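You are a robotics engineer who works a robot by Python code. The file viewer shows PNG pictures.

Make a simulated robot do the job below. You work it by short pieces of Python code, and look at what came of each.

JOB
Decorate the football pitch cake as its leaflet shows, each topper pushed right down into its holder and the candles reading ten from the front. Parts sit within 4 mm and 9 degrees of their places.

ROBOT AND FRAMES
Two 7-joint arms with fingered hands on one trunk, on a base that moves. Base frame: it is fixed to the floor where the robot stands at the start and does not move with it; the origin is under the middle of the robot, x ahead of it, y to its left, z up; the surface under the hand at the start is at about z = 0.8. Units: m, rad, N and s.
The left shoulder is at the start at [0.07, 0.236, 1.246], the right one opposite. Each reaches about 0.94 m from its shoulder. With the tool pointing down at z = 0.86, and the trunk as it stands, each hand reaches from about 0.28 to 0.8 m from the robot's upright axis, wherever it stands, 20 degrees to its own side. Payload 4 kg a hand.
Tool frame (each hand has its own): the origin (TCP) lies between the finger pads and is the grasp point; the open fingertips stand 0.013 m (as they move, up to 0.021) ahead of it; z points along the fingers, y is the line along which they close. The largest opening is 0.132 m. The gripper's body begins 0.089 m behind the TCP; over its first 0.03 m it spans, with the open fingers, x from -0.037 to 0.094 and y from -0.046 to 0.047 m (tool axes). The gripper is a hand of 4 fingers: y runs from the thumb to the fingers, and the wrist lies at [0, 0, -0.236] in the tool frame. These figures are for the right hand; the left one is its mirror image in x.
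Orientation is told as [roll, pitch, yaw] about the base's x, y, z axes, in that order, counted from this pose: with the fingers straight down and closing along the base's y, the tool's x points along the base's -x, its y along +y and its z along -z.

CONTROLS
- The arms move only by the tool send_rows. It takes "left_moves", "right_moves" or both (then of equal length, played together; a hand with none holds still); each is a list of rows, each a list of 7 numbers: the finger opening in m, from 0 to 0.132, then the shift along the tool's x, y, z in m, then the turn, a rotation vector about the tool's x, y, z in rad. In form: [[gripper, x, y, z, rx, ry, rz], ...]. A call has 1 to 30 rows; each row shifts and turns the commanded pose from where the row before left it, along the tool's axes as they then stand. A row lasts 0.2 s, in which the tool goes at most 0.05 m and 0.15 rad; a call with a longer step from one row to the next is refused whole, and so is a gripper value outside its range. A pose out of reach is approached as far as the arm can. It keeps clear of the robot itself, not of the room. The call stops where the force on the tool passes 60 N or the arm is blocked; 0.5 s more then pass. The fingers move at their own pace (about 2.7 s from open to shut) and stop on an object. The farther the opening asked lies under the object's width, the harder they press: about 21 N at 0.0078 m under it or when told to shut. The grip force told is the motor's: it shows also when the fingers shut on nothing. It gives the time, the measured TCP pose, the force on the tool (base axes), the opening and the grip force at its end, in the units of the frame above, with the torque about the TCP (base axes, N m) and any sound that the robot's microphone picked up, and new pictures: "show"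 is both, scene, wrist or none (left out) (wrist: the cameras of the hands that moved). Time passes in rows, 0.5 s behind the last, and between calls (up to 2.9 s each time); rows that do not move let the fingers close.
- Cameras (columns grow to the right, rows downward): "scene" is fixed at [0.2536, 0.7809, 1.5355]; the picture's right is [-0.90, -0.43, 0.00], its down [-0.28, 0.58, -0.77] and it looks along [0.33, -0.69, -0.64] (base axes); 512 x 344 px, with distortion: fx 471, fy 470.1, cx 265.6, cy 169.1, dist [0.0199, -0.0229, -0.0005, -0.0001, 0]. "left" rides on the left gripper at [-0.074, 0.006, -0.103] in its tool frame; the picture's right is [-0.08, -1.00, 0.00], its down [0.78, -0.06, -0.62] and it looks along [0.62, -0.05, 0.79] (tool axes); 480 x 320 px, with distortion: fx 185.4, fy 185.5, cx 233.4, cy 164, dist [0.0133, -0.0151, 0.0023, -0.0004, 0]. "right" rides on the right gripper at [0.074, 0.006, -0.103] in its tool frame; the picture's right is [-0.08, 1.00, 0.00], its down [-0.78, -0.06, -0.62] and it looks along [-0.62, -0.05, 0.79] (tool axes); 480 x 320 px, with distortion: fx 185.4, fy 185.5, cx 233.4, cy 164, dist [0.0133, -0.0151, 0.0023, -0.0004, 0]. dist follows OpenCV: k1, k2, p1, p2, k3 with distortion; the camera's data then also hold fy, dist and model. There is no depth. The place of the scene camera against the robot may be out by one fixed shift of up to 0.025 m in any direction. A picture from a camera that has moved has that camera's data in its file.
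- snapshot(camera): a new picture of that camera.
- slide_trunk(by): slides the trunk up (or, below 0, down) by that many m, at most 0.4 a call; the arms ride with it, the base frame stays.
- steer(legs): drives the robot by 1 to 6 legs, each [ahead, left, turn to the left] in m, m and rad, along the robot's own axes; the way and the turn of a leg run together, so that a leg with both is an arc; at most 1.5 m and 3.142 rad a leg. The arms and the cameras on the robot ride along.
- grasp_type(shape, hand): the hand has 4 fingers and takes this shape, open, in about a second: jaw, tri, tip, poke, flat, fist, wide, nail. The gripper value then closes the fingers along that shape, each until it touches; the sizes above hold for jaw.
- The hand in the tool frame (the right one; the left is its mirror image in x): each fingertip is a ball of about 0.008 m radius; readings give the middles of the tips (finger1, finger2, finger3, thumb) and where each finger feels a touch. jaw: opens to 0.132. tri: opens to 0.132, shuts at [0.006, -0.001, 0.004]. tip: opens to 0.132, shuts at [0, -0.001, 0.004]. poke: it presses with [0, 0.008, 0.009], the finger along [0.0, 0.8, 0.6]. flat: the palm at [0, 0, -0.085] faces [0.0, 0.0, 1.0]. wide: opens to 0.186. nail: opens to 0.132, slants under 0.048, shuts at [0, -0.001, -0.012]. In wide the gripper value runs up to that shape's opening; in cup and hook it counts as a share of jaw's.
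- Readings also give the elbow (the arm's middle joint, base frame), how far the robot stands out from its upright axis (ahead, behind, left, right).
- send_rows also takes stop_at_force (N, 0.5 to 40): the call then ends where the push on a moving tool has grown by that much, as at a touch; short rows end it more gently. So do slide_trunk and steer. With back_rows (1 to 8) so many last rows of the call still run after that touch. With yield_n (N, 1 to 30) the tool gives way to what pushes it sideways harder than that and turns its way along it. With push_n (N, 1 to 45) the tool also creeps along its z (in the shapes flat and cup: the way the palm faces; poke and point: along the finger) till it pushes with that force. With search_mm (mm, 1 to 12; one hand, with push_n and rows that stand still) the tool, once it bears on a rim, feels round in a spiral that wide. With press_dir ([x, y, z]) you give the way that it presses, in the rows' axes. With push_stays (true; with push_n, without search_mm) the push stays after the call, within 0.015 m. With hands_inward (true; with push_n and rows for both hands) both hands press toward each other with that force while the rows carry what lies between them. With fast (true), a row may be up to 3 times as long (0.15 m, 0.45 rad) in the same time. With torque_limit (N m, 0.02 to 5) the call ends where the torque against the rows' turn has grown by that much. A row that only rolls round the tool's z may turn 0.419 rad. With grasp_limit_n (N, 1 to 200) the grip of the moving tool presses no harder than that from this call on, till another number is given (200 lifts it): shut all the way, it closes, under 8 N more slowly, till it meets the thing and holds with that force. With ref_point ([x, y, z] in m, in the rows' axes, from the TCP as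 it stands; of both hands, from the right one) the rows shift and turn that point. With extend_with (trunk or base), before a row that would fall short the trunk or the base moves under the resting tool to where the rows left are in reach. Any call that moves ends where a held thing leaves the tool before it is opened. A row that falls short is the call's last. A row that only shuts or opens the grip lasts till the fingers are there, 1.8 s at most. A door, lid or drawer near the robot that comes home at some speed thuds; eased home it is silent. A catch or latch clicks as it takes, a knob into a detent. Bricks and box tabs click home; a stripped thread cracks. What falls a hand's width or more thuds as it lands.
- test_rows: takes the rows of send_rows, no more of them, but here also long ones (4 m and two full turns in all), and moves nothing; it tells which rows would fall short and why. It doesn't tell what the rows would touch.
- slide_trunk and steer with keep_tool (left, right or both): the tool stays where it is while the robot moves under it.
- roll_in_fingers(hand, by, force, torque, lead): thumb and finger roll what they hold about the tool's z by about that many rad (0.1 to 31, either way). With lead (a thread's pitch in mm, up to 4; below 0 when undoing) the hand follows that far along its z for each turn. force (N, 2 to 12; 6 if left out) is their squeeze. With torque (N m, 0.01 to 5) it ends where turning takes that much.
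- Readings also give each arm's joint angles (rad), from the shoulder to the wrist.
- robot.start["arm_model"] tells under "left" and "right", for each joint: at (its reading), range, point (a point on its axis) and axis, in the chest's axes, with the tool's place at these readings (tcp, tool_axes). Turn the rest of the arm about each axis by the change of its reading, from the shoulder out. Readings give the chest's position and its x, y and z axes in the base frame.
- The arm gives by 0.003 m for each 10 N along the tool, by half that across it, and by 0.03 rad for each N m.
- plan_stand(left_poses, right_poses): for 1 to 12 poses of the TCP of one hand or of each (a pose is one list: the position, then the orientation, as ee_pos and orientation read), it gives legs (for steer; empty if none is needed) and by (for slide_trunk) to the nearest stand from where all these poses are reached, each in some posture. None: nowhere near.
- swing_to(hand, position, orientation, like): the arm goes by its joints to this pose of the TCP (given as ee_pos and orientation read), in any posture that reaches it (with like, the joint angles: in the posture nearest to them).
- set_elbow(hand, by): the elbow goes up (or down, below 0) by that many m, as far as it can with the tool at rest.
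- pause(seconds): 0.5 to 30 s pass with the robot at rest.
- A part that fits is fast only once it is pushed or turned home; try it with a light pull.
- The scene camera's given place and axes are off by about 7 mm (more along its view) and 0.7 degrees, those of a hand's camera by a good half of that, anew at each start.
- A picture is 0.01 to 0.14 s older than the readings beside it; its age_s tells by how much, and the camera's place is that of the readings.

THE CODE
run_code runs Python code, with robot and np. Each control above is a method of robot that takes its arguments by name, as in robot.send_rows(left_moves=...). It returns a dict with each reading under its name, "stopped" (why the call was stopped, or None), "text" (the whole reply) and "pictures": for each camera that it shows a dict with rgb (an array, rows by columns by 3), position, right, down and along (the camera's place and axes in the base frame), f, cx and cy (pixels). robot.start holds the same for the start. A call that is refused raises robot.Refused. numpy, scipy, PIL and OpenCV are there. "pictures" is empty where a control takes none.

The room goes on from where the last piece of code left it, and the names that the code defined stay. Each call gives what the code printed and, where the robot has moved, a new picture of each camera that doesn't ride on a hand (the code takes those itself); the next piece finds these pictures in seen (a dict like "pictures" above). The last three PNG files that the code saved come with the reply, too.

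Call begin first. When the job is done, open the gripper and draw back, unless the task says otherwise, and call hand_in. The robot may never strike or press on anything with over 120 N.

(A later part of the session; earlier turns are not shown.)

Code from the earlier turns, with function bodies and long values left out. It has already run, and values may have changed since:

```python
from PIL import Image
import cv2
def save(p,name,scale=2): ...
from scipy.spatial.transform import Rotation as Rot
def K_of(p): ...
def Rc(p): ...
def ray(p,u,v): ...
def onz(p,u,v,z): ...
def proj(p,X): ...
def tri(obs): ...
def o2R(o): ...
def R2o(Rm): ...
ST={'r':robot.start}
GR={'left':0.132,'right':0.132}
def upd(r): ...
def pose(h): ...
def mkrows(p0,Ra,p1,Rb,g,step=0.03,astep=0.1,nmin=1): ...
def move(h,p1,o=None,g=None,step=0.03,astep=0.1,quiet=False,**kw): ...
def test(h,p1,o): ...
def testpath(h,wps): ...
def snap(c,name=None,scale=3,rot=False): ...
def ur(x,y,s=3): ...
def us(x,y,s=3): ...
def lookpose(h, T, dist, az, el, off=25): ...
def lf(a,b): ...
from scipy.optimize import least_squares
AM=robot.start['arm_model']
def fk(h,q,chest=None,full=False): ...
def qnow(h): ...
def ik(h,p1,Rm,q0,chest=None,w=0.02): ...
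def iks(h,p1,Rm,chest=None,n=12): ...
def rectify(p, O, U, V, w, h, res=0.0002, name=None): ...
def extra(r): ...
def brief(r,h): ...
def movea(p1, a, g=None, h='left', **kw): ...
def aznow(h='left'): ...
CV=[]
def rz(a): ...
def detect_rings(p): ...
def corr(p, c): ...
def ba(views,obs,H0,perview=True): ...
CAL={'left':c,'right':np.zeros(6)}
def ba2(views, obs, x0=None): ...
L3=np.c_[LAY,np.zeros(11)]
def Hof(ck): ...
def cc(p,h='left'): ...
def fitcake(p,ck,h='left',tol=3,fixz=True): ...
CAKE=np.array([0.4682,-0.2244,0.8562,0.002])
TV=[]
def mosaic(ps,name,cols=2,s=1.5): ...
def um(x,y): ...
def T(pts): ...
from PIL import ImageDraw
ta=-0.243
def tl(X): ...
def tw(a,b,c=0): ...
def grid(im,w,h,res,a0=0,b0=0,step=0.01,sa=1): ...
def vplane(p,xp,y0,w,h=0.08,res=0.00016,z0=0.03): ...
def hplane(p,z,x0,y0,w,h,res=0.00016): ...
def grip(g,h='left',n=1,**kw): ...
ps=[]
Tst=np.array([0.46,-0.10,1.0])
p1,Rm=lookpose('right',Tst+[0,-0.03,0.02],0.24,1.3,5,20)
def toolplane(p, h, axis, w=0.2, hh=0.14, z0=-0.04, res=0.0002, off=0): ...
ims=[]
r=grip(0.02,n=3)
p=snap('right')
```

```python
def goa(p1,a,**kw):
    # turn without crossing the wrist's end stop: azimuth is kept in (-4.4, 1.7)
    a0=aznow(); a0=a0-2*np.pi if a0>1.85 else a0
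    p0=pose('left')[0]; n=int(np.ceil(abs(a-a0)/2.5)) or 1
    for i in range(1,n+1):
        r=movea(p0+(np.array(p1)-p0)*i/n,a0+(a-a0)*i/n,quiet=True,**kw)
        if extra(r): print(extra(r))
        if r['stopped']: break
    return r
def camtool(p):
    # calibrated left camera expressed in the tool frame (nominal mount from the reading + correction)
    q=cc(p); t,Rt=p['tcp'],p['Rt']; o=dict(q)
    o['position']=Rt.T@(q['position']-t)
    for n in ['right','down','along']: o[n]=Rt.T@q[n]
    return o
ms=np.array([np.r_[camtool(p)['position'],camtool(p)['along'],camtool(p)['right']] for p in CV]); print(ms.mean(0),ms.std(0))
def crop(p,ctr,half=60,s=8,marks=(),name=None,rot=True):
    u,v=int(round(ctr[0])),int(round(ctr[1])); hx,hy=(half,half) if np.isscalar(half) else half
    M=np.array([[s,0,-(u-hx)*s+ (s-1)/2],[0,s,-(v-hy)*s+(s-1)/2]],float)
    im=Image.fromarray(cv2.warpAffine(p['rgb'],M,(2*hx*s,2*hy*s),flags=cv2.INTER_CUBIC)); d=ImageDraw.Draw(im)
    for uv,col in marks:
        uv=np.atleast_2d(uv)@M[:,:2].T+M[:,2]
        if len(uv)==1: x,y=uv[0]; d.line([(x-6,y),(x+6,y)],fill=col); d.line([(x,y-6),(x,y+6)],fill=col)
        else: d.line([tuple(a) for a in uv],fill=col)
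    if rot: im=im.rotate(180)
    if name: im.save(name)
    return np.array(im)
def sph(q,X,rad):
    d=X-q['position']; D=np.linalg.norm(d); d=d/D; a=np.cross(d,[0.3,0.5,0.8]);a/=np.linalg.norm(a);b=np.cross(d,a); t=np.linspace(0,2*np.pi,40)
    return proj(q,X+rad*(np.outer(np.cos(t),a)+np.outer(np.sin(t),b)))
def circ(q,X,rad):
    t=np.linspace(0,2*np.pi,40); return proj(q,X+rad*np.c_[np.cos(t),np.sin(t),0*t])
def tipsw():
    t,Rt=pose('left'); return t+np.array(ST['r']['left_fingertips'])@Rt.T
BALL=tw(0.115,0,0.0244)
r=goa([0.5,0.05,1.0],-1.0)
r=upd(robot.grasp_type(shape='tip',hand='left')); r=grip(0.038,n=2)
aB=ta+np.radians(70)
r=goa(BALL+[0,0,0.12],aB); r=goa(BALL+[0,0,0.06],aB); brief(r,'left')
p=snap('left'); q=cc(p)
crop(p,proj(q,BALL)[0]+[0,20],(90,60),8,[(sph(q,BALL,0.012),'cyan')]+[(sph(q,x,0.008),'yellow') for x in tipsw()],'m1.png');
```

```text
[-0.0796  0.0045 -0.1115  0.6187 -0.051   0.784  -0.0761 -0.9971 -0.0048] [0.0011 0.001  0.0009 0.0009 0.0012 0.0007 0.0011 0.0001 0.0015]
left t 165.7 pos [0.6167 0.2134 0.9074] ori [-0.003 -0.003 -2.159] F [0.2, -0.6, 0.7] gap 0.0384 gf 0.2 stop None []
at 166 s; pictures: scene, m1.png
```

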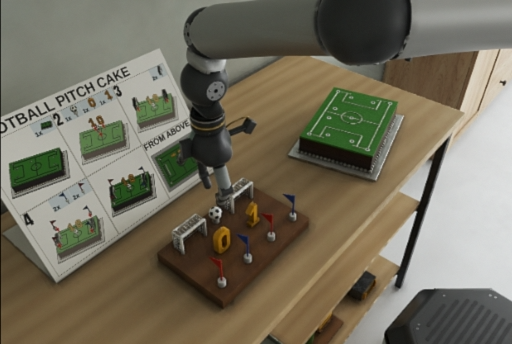

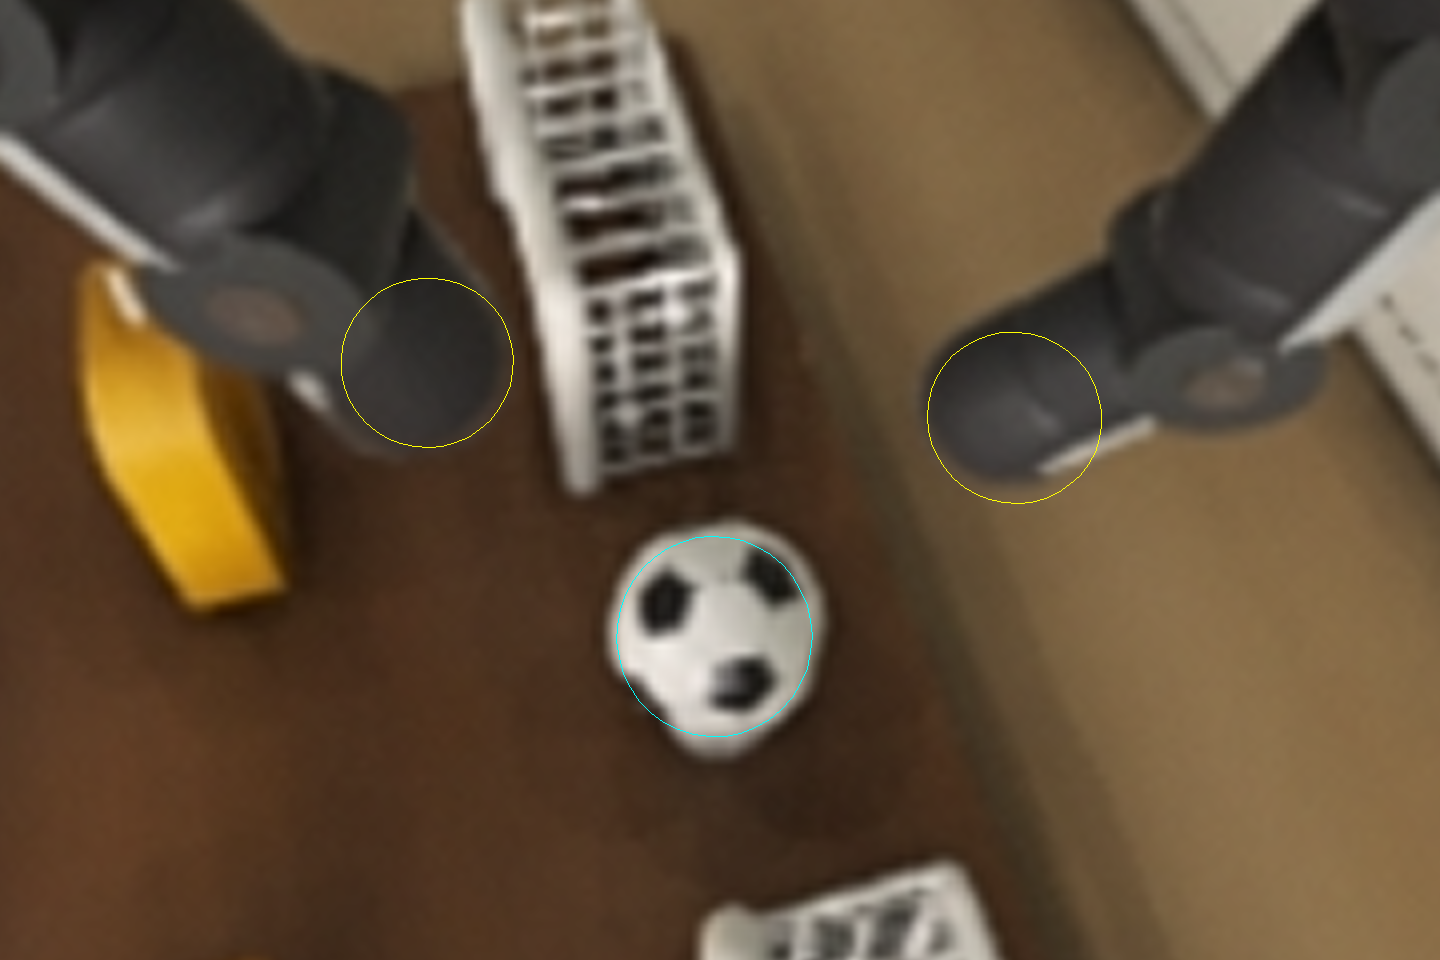

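```python
def mount(views,h):
    Ps=[];Rs=[]
    for p in views:
        Ps.append(p['Rt'].T@(p['position']-p['tcp'])); Rs.append(p['Rt'].T@Rc(p))
    return np.mean(Ps,0),Rot.from_matrix(np.array(Rs)).mean().as_matrix()
mp,mR=mount(CV+TV,'left')
NOM={'left':(mp,mR)}
def setcam(p,pos,Rm):
    q=dict(p); q['position']=np.array(pos); q['right'],q['down'],q['along']=Rm[:,0],Rm[:,1],Rm[:,2]; return q
def ct(p):  # camera in tool frame
    return corr(setcam(p,*NOM['left']),CAL['left'])
def toolpose(p,h='left'):
    # best tool pose: mean of the TCP reading and the one implied by the camera's data
    mp,mR=NOM[h]; R2=Rc(p)@mR.T; t2=p['position']-R2@mp
    return (t2+p['tcp'])/2, Rot.from_matrix(np.array([R2,p['Rt']])).mean().as_matrix()
def cw(p,h='left'):
    t,Rt=toolpose(p,h); mp,mR=NOM[h]; return corr(setcam(p,t+Rt@mp,Rt@mR),CAL[h])
def rel(d,n=None,g=None,rv=(0,0,0),h='left',step=0.01,**kw):
    d=np.array(d,float); rv=np.array(rv,float)
    if g is not None: GR[h]=g
    n=n or max(1,int(np.ceil(np.linalg.norm(d)/step)),int(np.ceil(np.linalg.norm(rv)/0.08)))
    r=upd(robot.send_rows(**{h+'_moves':[[GR[h]]+[float(v) for v in d/n]+[float(v) for v in rv/n]]*n},**kw)); brief(r,h); return r
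def uncrop(ctr,half,s,x,y):
    hx,hy=(half,half) if np.isscalar(half) else half
    u,v=int(round(ctr[0])),int(round(ctr[1]))
    return (u-hx+(2*hx*s-1-x-(s-1)/2)/s, v-hy+(2*hy*s-1-y-(s-1)/2)/s)
uv=uncrop(proj(q,BALL)[0]+[0,20],(90,60),8,716,627)
t,Rt=toolpose(p); B=onz(cw(p),*uv,0.849); bt=Rt.T@(B-t); print(B,bt)
r=rel([bt[0],bt[1]+0.001,0.02],g=0.038)
r=rel([0,0,bt[2]-0.02-0.0045],stop_at_force=4)
p=snap('left'); qt=ct(p)
PIN0=np.array([0,-0.001,0.0045]); CTR=proj(qt,PIN0)[0]+[0,-5]
def tipst(): return np.array(ST['r']['left_fingertips'])
def view(p,marks=(),name='m1.png',half=(75,50),s=9,ctr=None):
    return crop(p,CTR if ctr is None else ctr,half,s,list(marks),name)
view(p,[(sph(qt,PIN0,0.013),'cyan')]+[(sph(qt,x,0.008),'yellow') for x in tipst()]);
```

```text
[0.6161 0.214  0.849 ] [-0.0002 -0.      0.0585]
left t 166.6 pos [0.6151 0.2124 0.8894] ori [-0.002 -0.003 -2.159] F [1.1, 0.4, 0.6] gap 0.0384 gf 0.0 stop None []
left t 168.4 pos [0.6154 0.2127 0.8546] ori [-0.002 -0.003 -2.161] F [-0.4, -0.2, 0.0] gap 0.0384 gf 0.0 stop None []
at 168 s; pictures: scene, m1.png
```

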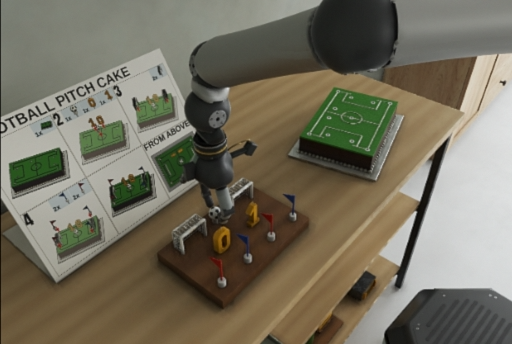

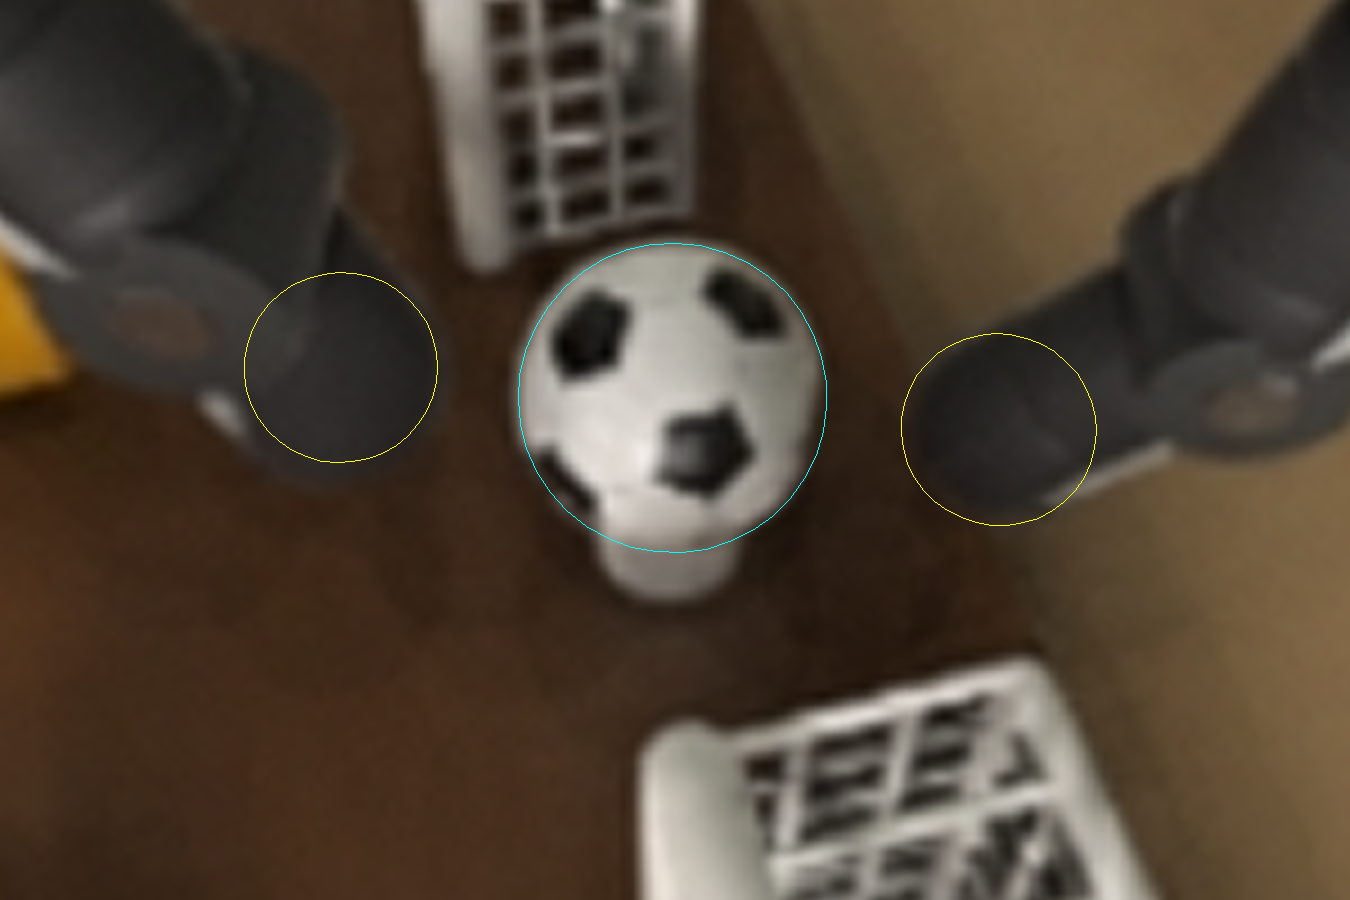

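```python
pb0=p
r=grip(0.0,n=1,grasp_limit_n=10); r=grip(0.0,n=3); print(r['text'].split('right_ee_pos')[0],extra(r))
pb1=snap('left')
for i in range(3):
    r=rel([0,0,-0.003],n=2)
r=rel([0,0,-0.02],n=5)
pb2=snap('left')
mk=[(sph(qt,PIN0,0.013),'cyan')]
Image.fromarray(np.hstack([view(pb1,mk,None,(40,50)),view(pb2,mk,None,(40,50))])).save('m1.png')
```

```text
clock: 170.7
left_ee_pos: [0.6151, 0.2123, 0.8548]
left_orientation: [-0.002, -0.003, -2.161]
left_ft_force: [-0.4, -0.6, 0.3]
left_mean force: [0.01, 0.02, -0.08]
left_wrist_torque: [-0.03, 0.04, -0.02]
left_finger_gap: 0.0208
left_grip_force: 10.0
left_shape: tip
left_fingertips: [[-0.0224, 0.0778, 0.0027], [-0.0003, 0.0171, 0.0047], [0.0235, 0.0791, 0.0029], [0.0005, -0.0208, 0.0036]]
left_touch: [-, [0.0011, 0.0122, 0.0055], -, [0.0013, -0.0147, 0.0053]]
left_joint angles: [1.684, 1.086, -2.231, 1.271, -1.044, 0.209, 1.541]
left_elbow: [0.3686, 0.2768, 1.2992]
 []
left t 173.8 pos [0.6165 0.2133 0.8603] ori [-0.002 -0.003 -2.161] F [0.2, -0.7, 2.1] gap 0.0204 gf 10.4 stop None []
left t 174.6 pos [0.615  0.2131 0.8625] ori [-0.002 -0.003 -2.159] F [-0.1, 0.3, -0.5] gap 0.0204 gf 10.1 stop None []
left t 175.6 pos [0.6146 0.2136 0.8634] ori [-0.002 -0.003 -2.159] F [-0.4, -0.6, -0.9] gap 0.0204 gf 9.7 stop None []
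left t 176.8 pos [0.6151 0.2141 0.8831] ori [ 0.    -0.003 -2.161] F [0.4, -0.5, -0.2] gap 0.0204 gf 9.9 stop None []
at 177 s; pictures: scene, m1.png
```

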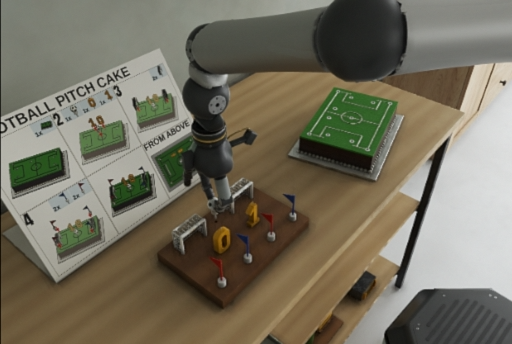

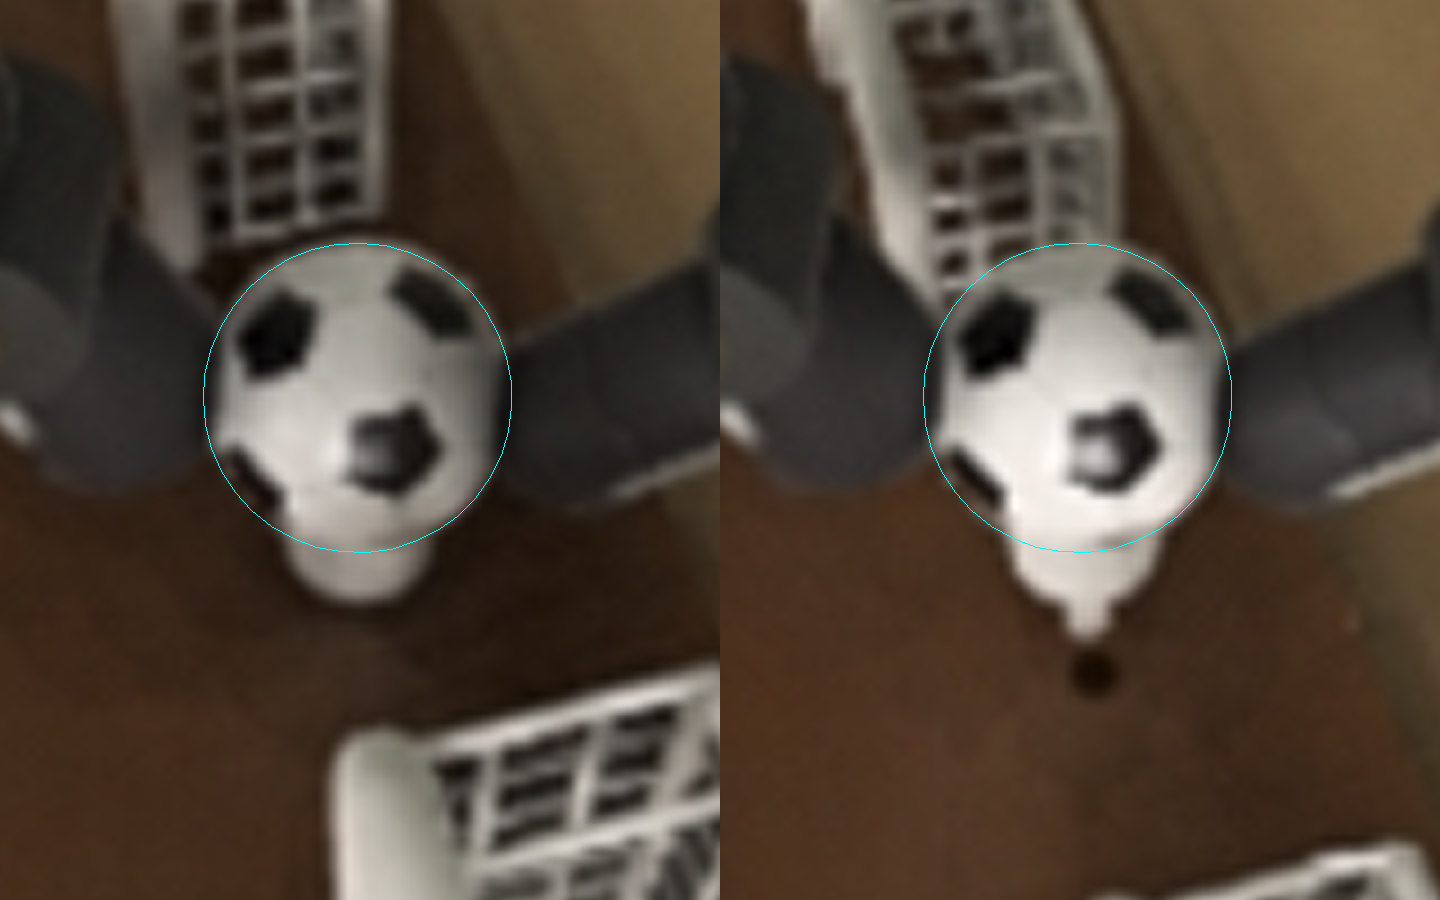

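```python
r=rel([0,0,-0.08],step=0.02)
Tst=np.array([0.462,-0.11,1.06])
r=goa([0.5,0.0,1.06],-0.27); r=goa(Tst,-0.27)
pr1=snap('right'); im1=toolplane(pr1,'right',0,0.08,0.1,0.015,0.00012); t1=pose('left')
r=goa(Tst,1.3-np.pi)
pr2=snap('right'); im2=toolplane(pr2,'right',1,0.08,0.1,0.015,0.00012); t2=pose('left')
Image.fromarray(np.hstack([im1,im2])).save('m1.png')
```

```text
left t 178.2 pos [0.6149 0.2151 0.9616] ori [ 0.    -0.003 -2.159] F [0.2, -0.2, 0.2] gap 0.0203 gf 10.5 stop None []
at 187 s; pictures: scene, m1.png
```

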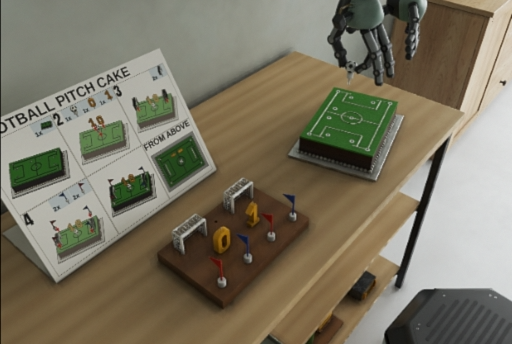

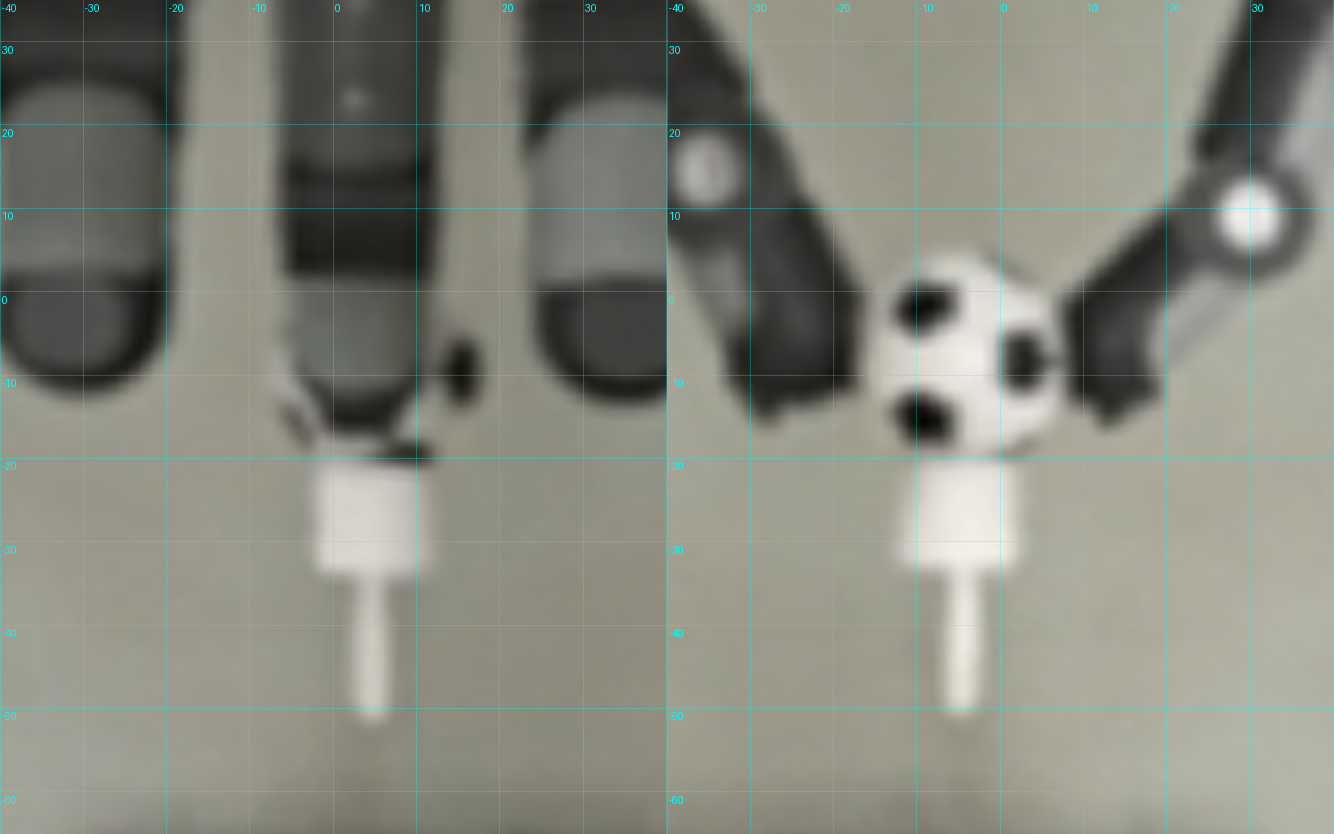

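```python
OBSP=lookpose('right',np.array([0.46,-0.13,1.02]),0.24,1.3,5,20)
PARK=(np.array([0.33,-0.56,1.09]),OBSP[1])
print(test('right',*PARK)[:150])
r=move('right',*PARK); print(qnow('right'))
aBc=CAKE[3]+np.radians(70)
r=goa([CAKE[0],CAKE[1],1.0],-0.2)
r=goa([CAKE[0],CAKE[1],0.95],aBc); print(qnow('left'))
def cake_in_tool(p,guess=None,tol=3.0,prior=True):
    # 6-dof pose of the holder pattern in the tool frame; weak prior on tilt/height from the readings
    t,Rt=toolpose(p); ck=CAKE if guess is None else guess
    R_=Rt.T@rz(ck[3]); o_=Rt.T@(ck[:3]-t); qt=ct(p); d=detect_rings(p)
    def Hx(v): return o_+v[:3]+L3@(Rot.from_rotvec(v[3:]).as_matrix()@R_).T
    v=np.zeros(6)
    for it in range(3):
        uv=proj(qt,Hx(v)); o=[]
        for j in range(11):
            if len(d)==0 or j in USED: continue
            e=np.linalg.norm(d-uv[j],axis=1); i=e.argmin()
            if e[i]<(tol if it==0 else 1.0): o.append((j,d[i]))
        if len(o)<1: return None
        J=[j for j,_ in o];U=np.array([u for _,u in o])
        s=least_squares(lambda v:np.r_[((proj(qt,Hx(v)[J])-U)/0.12).ravel(),v[:2]/0.003,v[2]/0.0012,v[3:5]/0.003,v[5]/0.006],v,x_scale=0.001,loss='soft_l1',f_scale=2); v=s.x
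    print('holes',J,'rms %.2f'%(np.std(s.fun[:2*len(J)])*0.12),'dv',np.round(v*1000,1))
    return Hx(v),Rot.from_rotvec(v[3:]).as_matrix()@R_
USED=set()
p=snap('left','left.png',2,True); Ht,Rk=cake_in_tool(p); print(Ht[0])
def onzt(p,uv,z): return onz(ct(p),uv[0],uv[1],z)
tipuv=uncrop(CTR,(40,50),9,366,622); print(onzt(p,tipuv,0.0475))
view(p,[(proj(qt,Ht[0]),'cyan'),(np.array(tipuv),'red')],half=(50,50),s=9);
```

```text
every row is in reach
right fingertips at the last pose, as now bent (base frame): [[0.258, -0.544, 1.066], [0.26, -0.534, 1.087], [0.263, -0.525, 1.1
right t 190.1 pos [ 0.3319 -0.5582  1.0893] ori [ 0.    -1.14   1.301] F [0.3, 0.4, 0.1] gap 0.1317 gf 0.1 stop None []
[ 1.885  1.269 -2.154  1.66  -0.625  1.1   -0.841]
[ 1.737  0.387 -1.925  1.721 -1.262  0.106  2.88 ]
holes [0, 1, 2, 4, 6, 7, 8, 10] rms 0.06 dv [-0.3 -0.5 -0.2  0.6  0.1 -0.2]
[-0.0007  0.0004  0.0952]
[ 0.001  -0.      0.0475]
at 198 s; pictures: scene, left.png, m1.png
```

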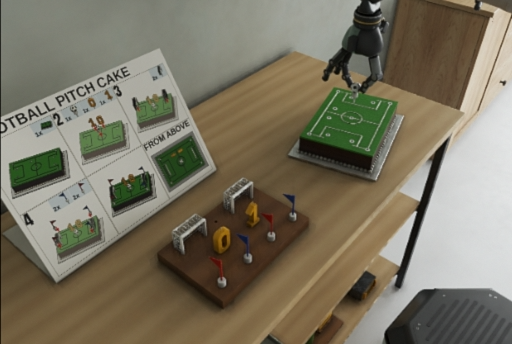

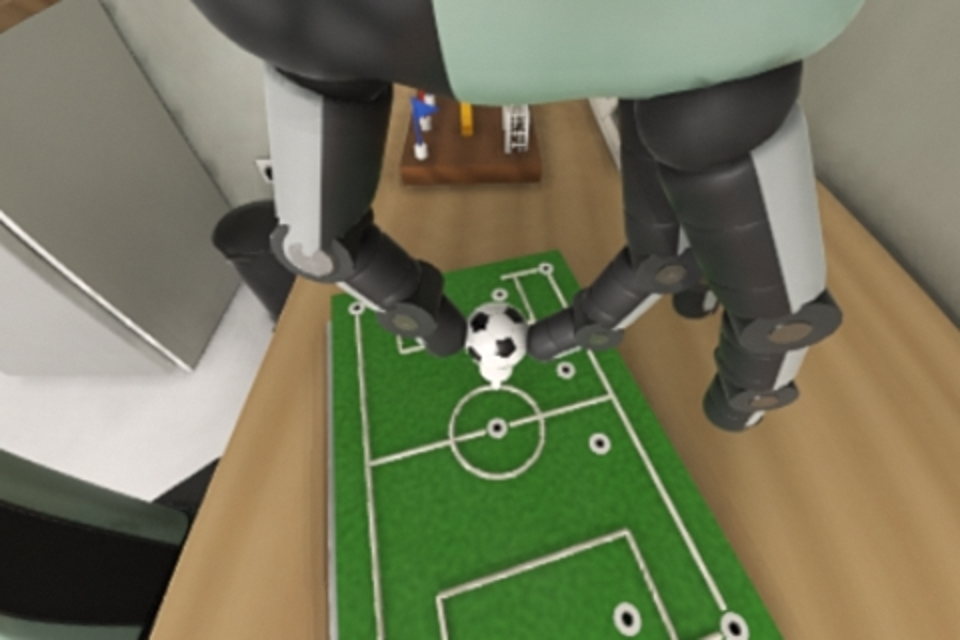

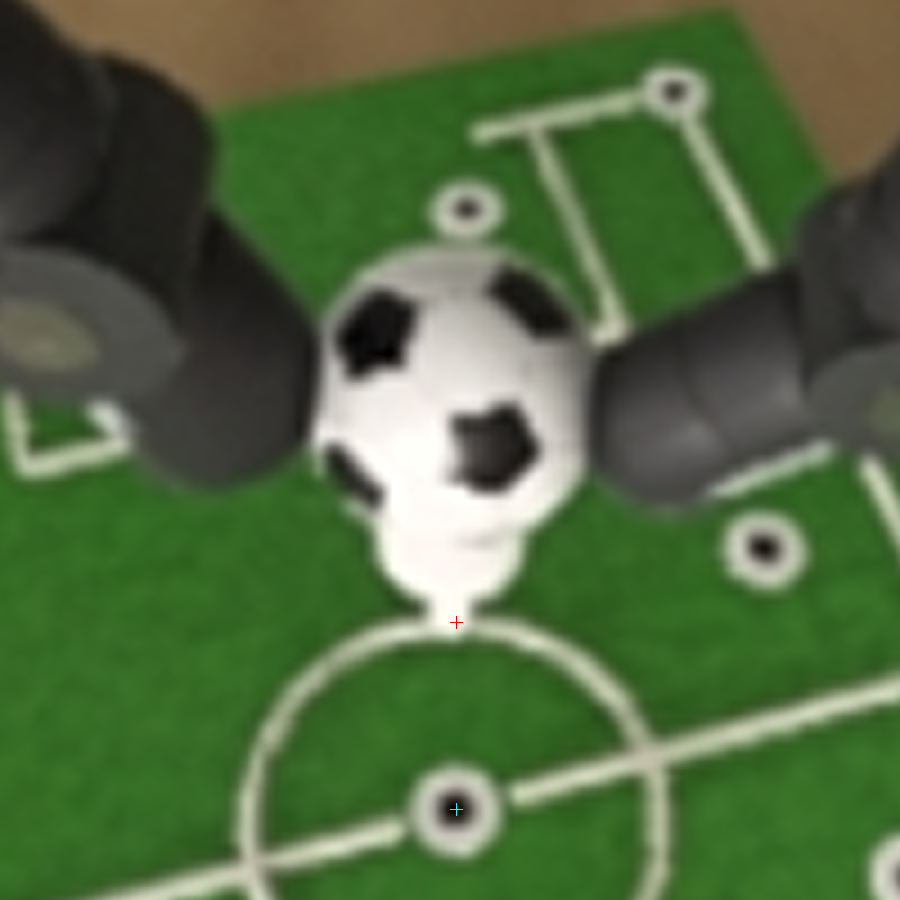

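```python
def aim(j,pin,gap,tol=0.0004,nmax=4):
    for it in range(nmax):
        p=snap('left'); o=cake_in_tool(p)
        if o is None: print('cake not found'); return p,None
        Ht,Rk=o; up=Rk[:,2]
        e=Ht[j]+up*gap-pin; print('err mm',np.round(e*1000,2))
        if np.linalg.norm(e[:2])<tol and abs(e[2])<0.0015: break
        if it==nmax-1: break
        if abs(e[2])<0.0015: e[2]=0
        r=rel(e,step=0.005,**({'stop_at_force':3} if e[2]>0.002 else {}))
        if r['stopped']: break
    return p,Ht
PIN=np.array([0.001,-0.0005,0.0495])
p,Ht=aim(0,PIN,0.006)
view(p,[(proj(qt,Ht[0]),'cyan'),(proj(qt,PIN-[0,0,0.002]),'red')],half=(40,40),s=11);
```

```text
holes [0, 1, 2, 4, 6, 7, 8, 10] rms 0.06 dv [-0.3 -0.5 -0.2  0.5  0.1 -0.1]
err mm [-1.71  0.85 39.75]
left t 199.6 pos [ 0.469  -0.2255  0.9111] ori [-0.001  0.002 -1.923] F [-0.3, 0.0, -0.2] gap 0.0205 gf 9.8 stop None []
holes [0, 2, 4, 6, 8, 10] rms 0.17 dv [ 0.5 -0.7  0.2 -1.  -0.4  0.8]
err mm [-0.37 -0.68 -0.55]
left t 200.1 pos [ 0.4693 -0.2257  0.91  ] ori [-0.001  0.002 -1.923] F [0.7, -0.1, -0.8] gap 0.0205 gf 10.4 stop None []
holes [0, 2, 4, 6, 8, 10] rms 0.08 dv [ 0.3  0.3  0.4 -0.8  1.5  0.3]
err mm [ 0.08  0.02 -1.11]
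at 200 s; pictures: scene, m1.png
```

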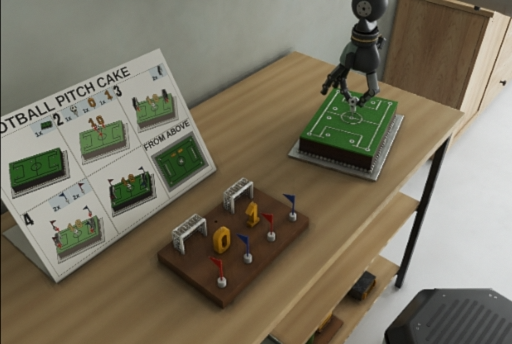

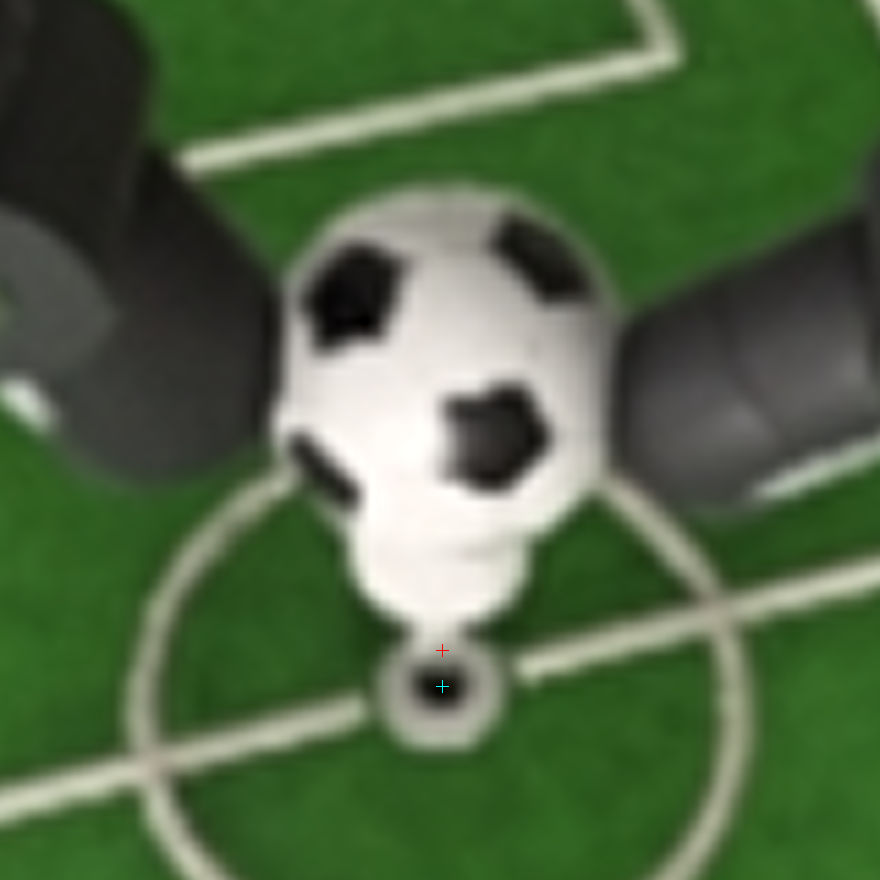

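```python
def down(dz,f=3,step=0.001):
    r=rel([0,0,dz],step=step,stop_at_force=f)
    r2=upd(robot.pause(seconds=0.5)); print('   mean F',r2.get('left_mean force'),'z',r2['left_ee_pos'][2],extra(r2))
    return r
for i in range(3):
    r=down(0.004,2.5)
    if r['stopped']: break
p=snap('left'); Ht,Rk=cake_in_tool(p); print(Ht[0]-PIN)
view(p,[(proj(qt,Ht[0]),'cyan'),(proj(qt,PIN-[0,0,0.002]),'red')],half=(40,40),s=11);
```

```text
left t 201.2 pos [ 0.4676 -0.2255  0.9085] ori [-0.001  0.002 -1.923] F [-1.4, 0.2, -0.7] gap 0.0205 gf 9.9 stop None []
   mean F [0.07, 0.08, 0.07] z 0.9086 []
left t 202.9 pos [ 0.4677 -0.2255  0.9036] ori [-0.001  0.002 -1.923] F [0.0, -0.5, -0.1] gap 0.0205 gf 9.8 stop None []
   mean F [-0.02, -0.35, 0.21] z 0.9037 []
left t 204.5 pos [ 0.4676 -0.2242  0.8986] ori [-0.001  0.002 -1.923] F [0.4, -0.3, -0.4] gap 0.0207 gf 10.3 stop None []
   mean F [0.18, 0.21, -0.05] z 0.8987 []
holes [2, 4, 8, 10] rms 0.04 dv [ 0.4 -0.4  0.  -1.1 -0.1  1.1]
[-0.0002  0.0007 -0.0065]
at 205 s; pictures: scene, m1.png
```

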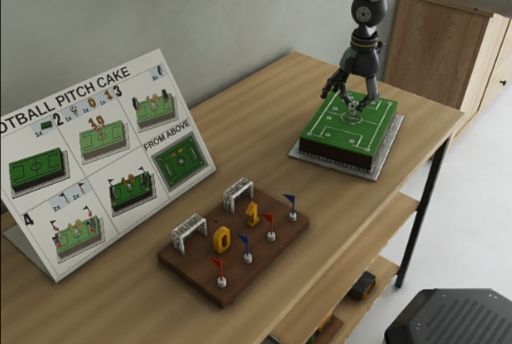

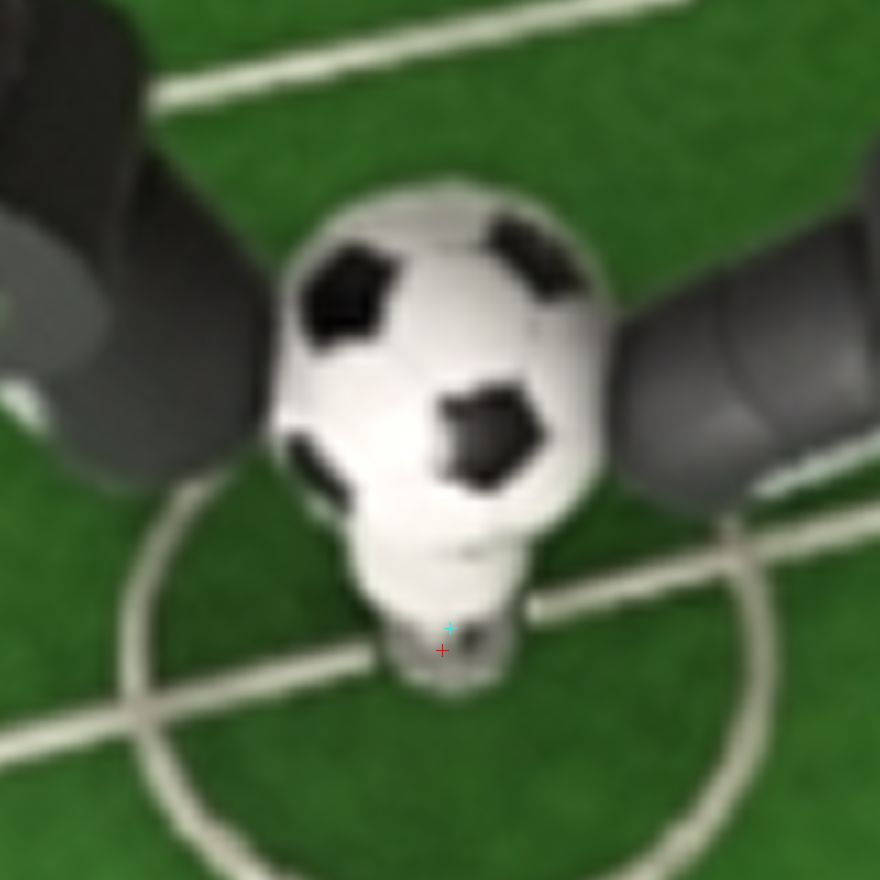

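```python
r=rel([0,0.0008,0.001],n=1,stop_at_force=3)
for i in range(5):
    r=down(0.003,3)
    if r['stopped']: break
p=snap('left'); Ht,Rk=cake_in_tool(p); print(Ht[0]-PIN)
view(p,[(proj(qt,Ht[0]),'cyan'),(circ(qt,Ht[0],0.007),'red')],half=(40,40),s=11);
```

```text
left t 205.6 pos [ 0.469  -0.2267  0.899 ] ori [-0.001  0.002 -1.923] F [-0.3, -0.2, 0.0] gap 0.0207 gf 9.7 stop None []
left t 206.6 pos [ 0.4692 -0.225   0.8953] ori [-0.001  0.002 -1.923] F [-0.8, -0.7, -0.8] gap 0.0207 gf 9.5 stop None []
   mean F [0.11, -0.16, 0.14] z 0.8952 []
left t 208.1 pos [ 0.4695 -0.2267  0.8935] ori [-0.003  0.003 -1.921] F [0.0, 0.2, 0.3] gap 0.0207 gf 10.3 stop None []
   mean F [-0.17, 0.1, -0.24] z 0.8935 []
left t 209.7 pos [ 0.4681 -0.2249  0.8902] ori [-0.001  0.002 -1.924] F [-0.8, -0.3, -0.7] gap 0.0207 gf 10.1 stop None []
   mean F [0.44, -0.05, -0.3] z 0.8902 []
left t 211.1 pos [ 0.4697 -0.2265  0.8866] ori [-0.002  0.003 -1.92 ] F [0.6, -1.0, 1.7] gap 0.0208 gf 9.8 stop None []
   mean F [-0.17, -0.34, 1.06] z 0.8866 []
left t 213.0 pos [ 0.47   -0.2264  0.8863] ori [-0.002  0.001 -1.924] F [0.2, -1.0, 1.2] gap 0.0212 gf 9.8 stop stopped in row 3 (left hand): the force on the tool changed by as much as was asked; the commanded pose now lies on the row's line, as far along as the tool got ["stopped in row 3 (left hand): the force on the tool changed by as much as was asked; the commanded pose now lies on the row's line, as far along as the tool got"]
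   mean F [0.09, -0.67, 1.44] z 0.8863 []
holes [2, 4, 8] rms 0.05 dv [-0.1  0.9  0.5 -0.6  1.3  1. ]
[-0.     -0.0005 -0.0188]
at 214 s; pictures: scene, m1.png
```

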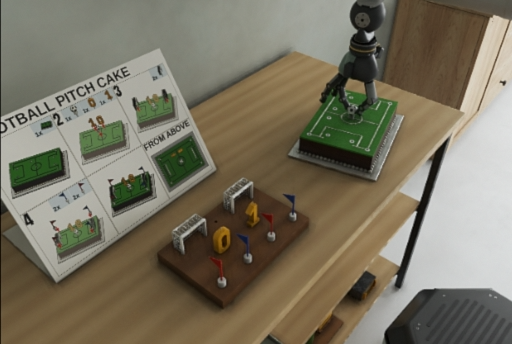

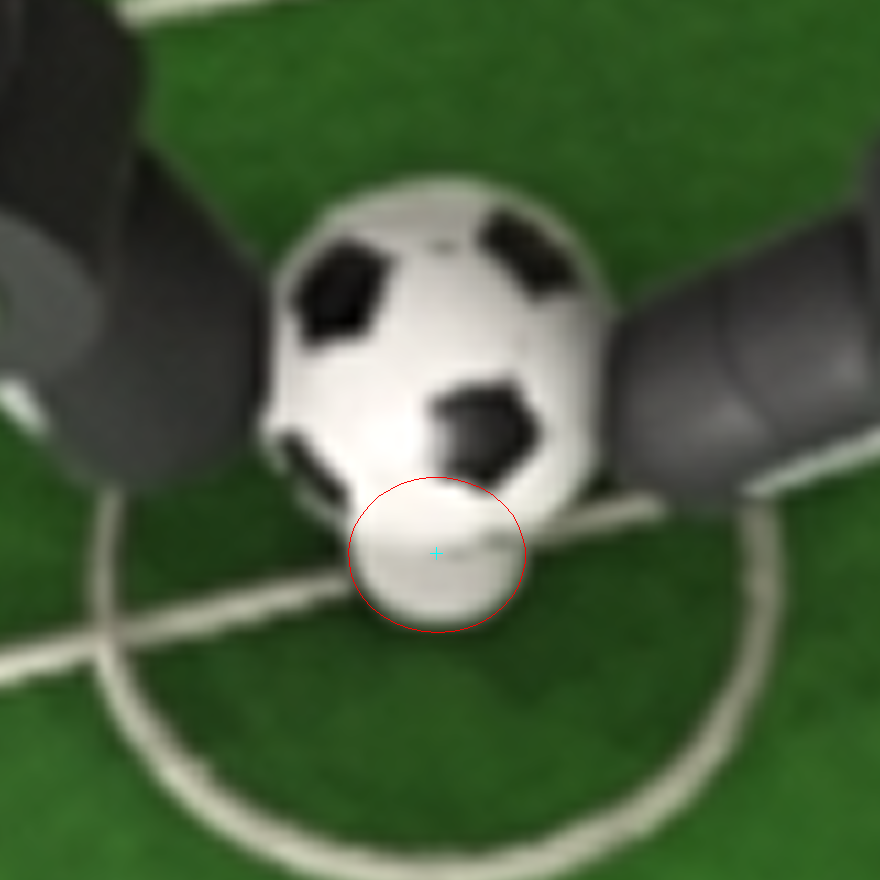

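```python
r=upd(robot.send_rows(left_moves=[[0,0,0,0,0,0,0]]*12,push_n=7)); brief(r,'left'); print(r.get('left_mean force'))
p=snap('left'); Ht,Rk=cake_in_tool(p); print(Ht[0]-PIN)
view(p,[(proj(qt,Ht[0]),'cyan'),(circ(qt,Ht[0],0.007),'red')],half=(40,40),s=11);
```

```text
left t 216.1 pos [ 0.4689 -0.227   0.8857] ori [ 0.     0.001 -1.924] F [-0.7, -0.7, 6.6] gap 0.0223 gf 9.4 stop None []
[0.05, -0.71, 5.94]
holes [2, 4, 8] rms 0.06 dv [-0.2 -0.5  0.3 -0.6 -0.6  4.3]
[ 0.0004 -0.0008 -0.02  ]
at 216 s; pictures: scene, m1.png
```

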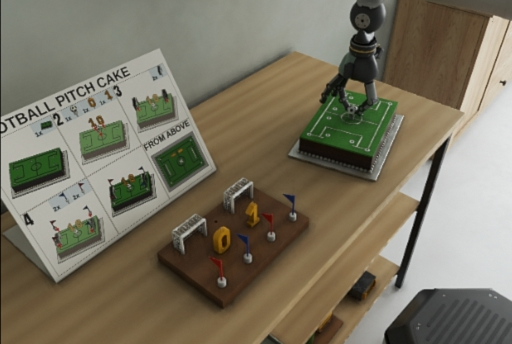

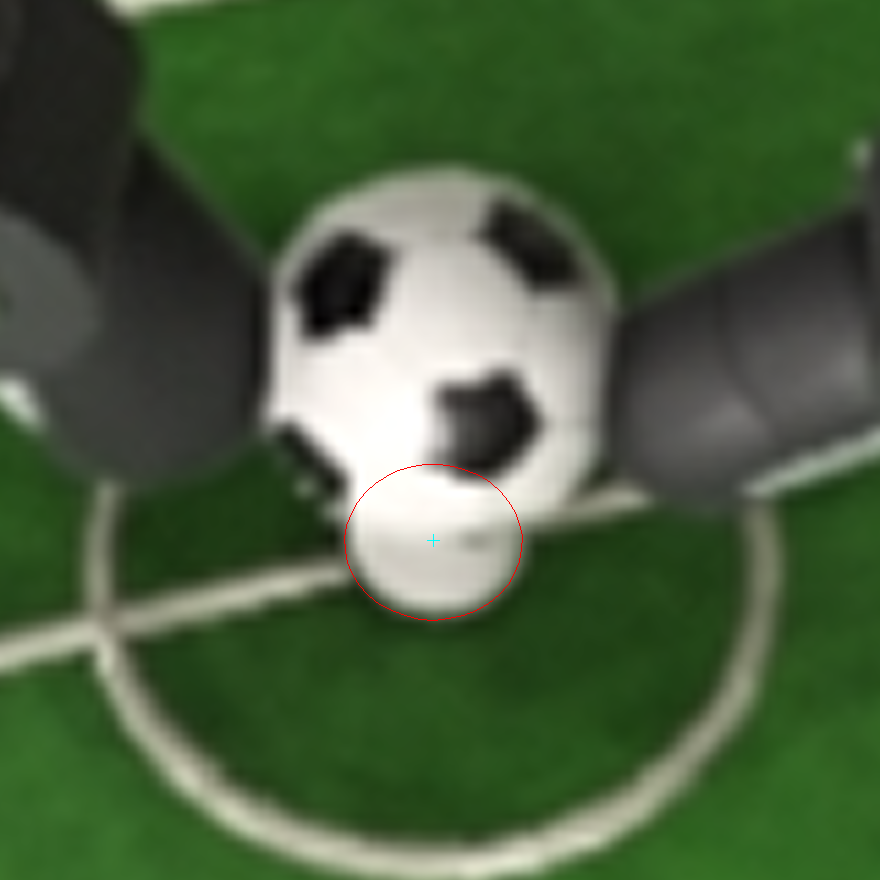

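```python
r=rel([0,0,-0.0012],n=2)
r=grip(0.036,n=3); brief(r,'left')
r=rel([0,0,-0.06],step=0.015)
USED.add(0)
p=snap('left'); Ht,Rk=cake_in_tool(p); up=Rk[:,2]
view(p,[(sph(qt,Ht[0]+up*0.024,0.013),'cyan'),(circ(qt,Ht[0],0.007),'red')],half=(40,40),s=11,ctr=proj(qt,Ht[0])[0]);
```

```text
left t 216.7 pos [ 0.469  -0.227   0.8861] ori [-0.002  0.003 -1.924] F [-0.1, -0.9, 5.1] gap 0.0224 gf 9.8 stop None []
left t 219.3 pos [ 0.4692 -0.2264  0.8858] ori [-0.002  0.003 -1.924] F [-0.1, 0.1, -0.5] gap 0.0355 gf 0.1 stop None []
left t 220.7 pos [ 0.4696 -0.2266  0.944 ] ori [-0.001  0.002 -1.921] F [-0.5, 0.0, 0.0] gap 0.0352 gf 0.2 stop None []
holes [2, 4, 6, 8, 10] rms 0.06 dv [ 0.  -0.5  0.2 -0.6  2.7  0.1]
at 221 s; pictures: scene, m1.png
```

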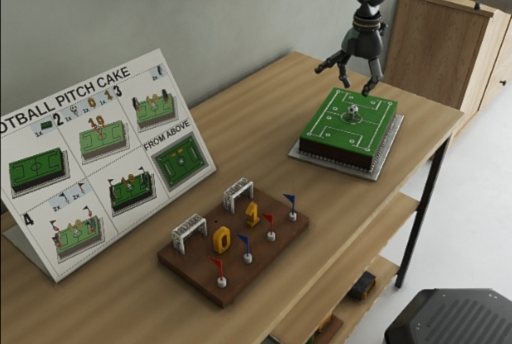

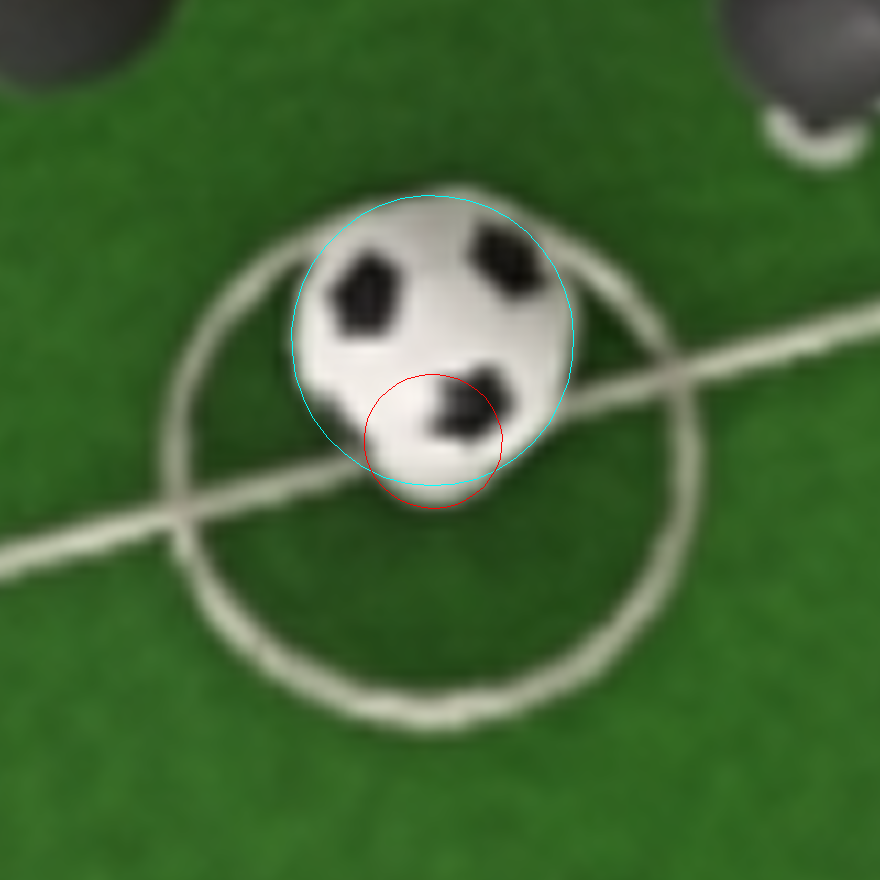

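```python
r=rel([0,0,-0.05],step=0.02)
HW=Hof(CAKE); print(HW)
def ikq(p1,a,q0=None):
    out=[]
    for q3 in [-1.5,-1.8,-2.1,-2.4]:
        rg=np.array(AM['left']['range']).copy(); rg[6]=[-5,5]; Rm=o2R([0,0,a+np.pi])
        def f(q):
            a_,b=fk('left',q); return np.r_[(a_-p1)*10,Rot.from_matrix(b@Rm.T).as_rotvec()*2,(q[2]-q3)*0.1]
        s=least_squares(f,[1.8,0.5,q3,1.6,-1.1,0.2,1.5+a],bounds=(rg[:,0],rg[:,1])); print('  ',np.round(s.x,2),'%.4f'%np.abs(s.fun[:6]).max())
for j in [1,2]:
    print(j); ikq(HW[j]+[0,0,0.05],np.pi/2)
ikq(tw(0.055,0.045,0.05),ta+np.pi/2)
```

```text
left t 221.7 pos [ 0.4676 -0.2266  0.995 ] ori [ 0.     0.003 -1.924] F [0.5, 0.5, 0.3] gap 0.0352 gf 0.1 stop None []
[[ 0.4682 -0.2244  0.8562]
 [ 0.5202 -0.2003  0.8562]
 [ 0.5202 -0.2483  0.8562]
 [ 0.438  -0.1285  0.8562]
 [ 0.498  -0.1283  0.8562]
 [ 0.4384 -0.3205  0.8562]
 [ 0.4984 -0.3203  0.8562]
 [ 0.396  -0.1125  0.8562]
 [ 0.54   -0.1123  0.8562]
 [ 0.3964 -0.3365  0.8562]
 [ 0.5404 -0.3363  0.8562]]
1
   [ 1.4   0.45 -1.58  1.46 -1.47 -0.14  2.9 ] 0.0007
   [ 1.54  0.44 -1.8   1.5  -1.32 -0.01  2.96] 0.0000
   [ 1.72  0.38 -2.1   1.55 -1.1   0.15  3.07] 0.0000
   [ 1.89  0.26 -2.4   1.6  -0.82  0.29  3.22] 0.0000
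2
   [ 1.41  0.31 -1.59  1.32 -1.47 -0.13  2.9 ] 0.0007
   [ 1.53  0.3  -1.8   1.36 -1.33  0.02  2.97] 0.0000
   [ 1.71  0.25 -2.1   1.42 -1.09  0.2   3.1 ] 0.0000
   [ 1.87  0.13 -2.4   1.48 -0.8   0.36  3.27] 0.0000
   [ 1.21  1.33 -1.5   1.33 -1.28 -0.01  1.66] 0.0000
   [ 1.44  1.33 -1.8   1.35 -1.21  0.05  1.7 ] 0.0000
   [ 1.66  1.31 -2.1   1.37 -1.14  0.11  1.74] 0.0000
   [ 1.86  1.26 -2.4   1.39 -1.04  0.18  1.8 ] 0.0000
at 222 s; pictures: scene
```

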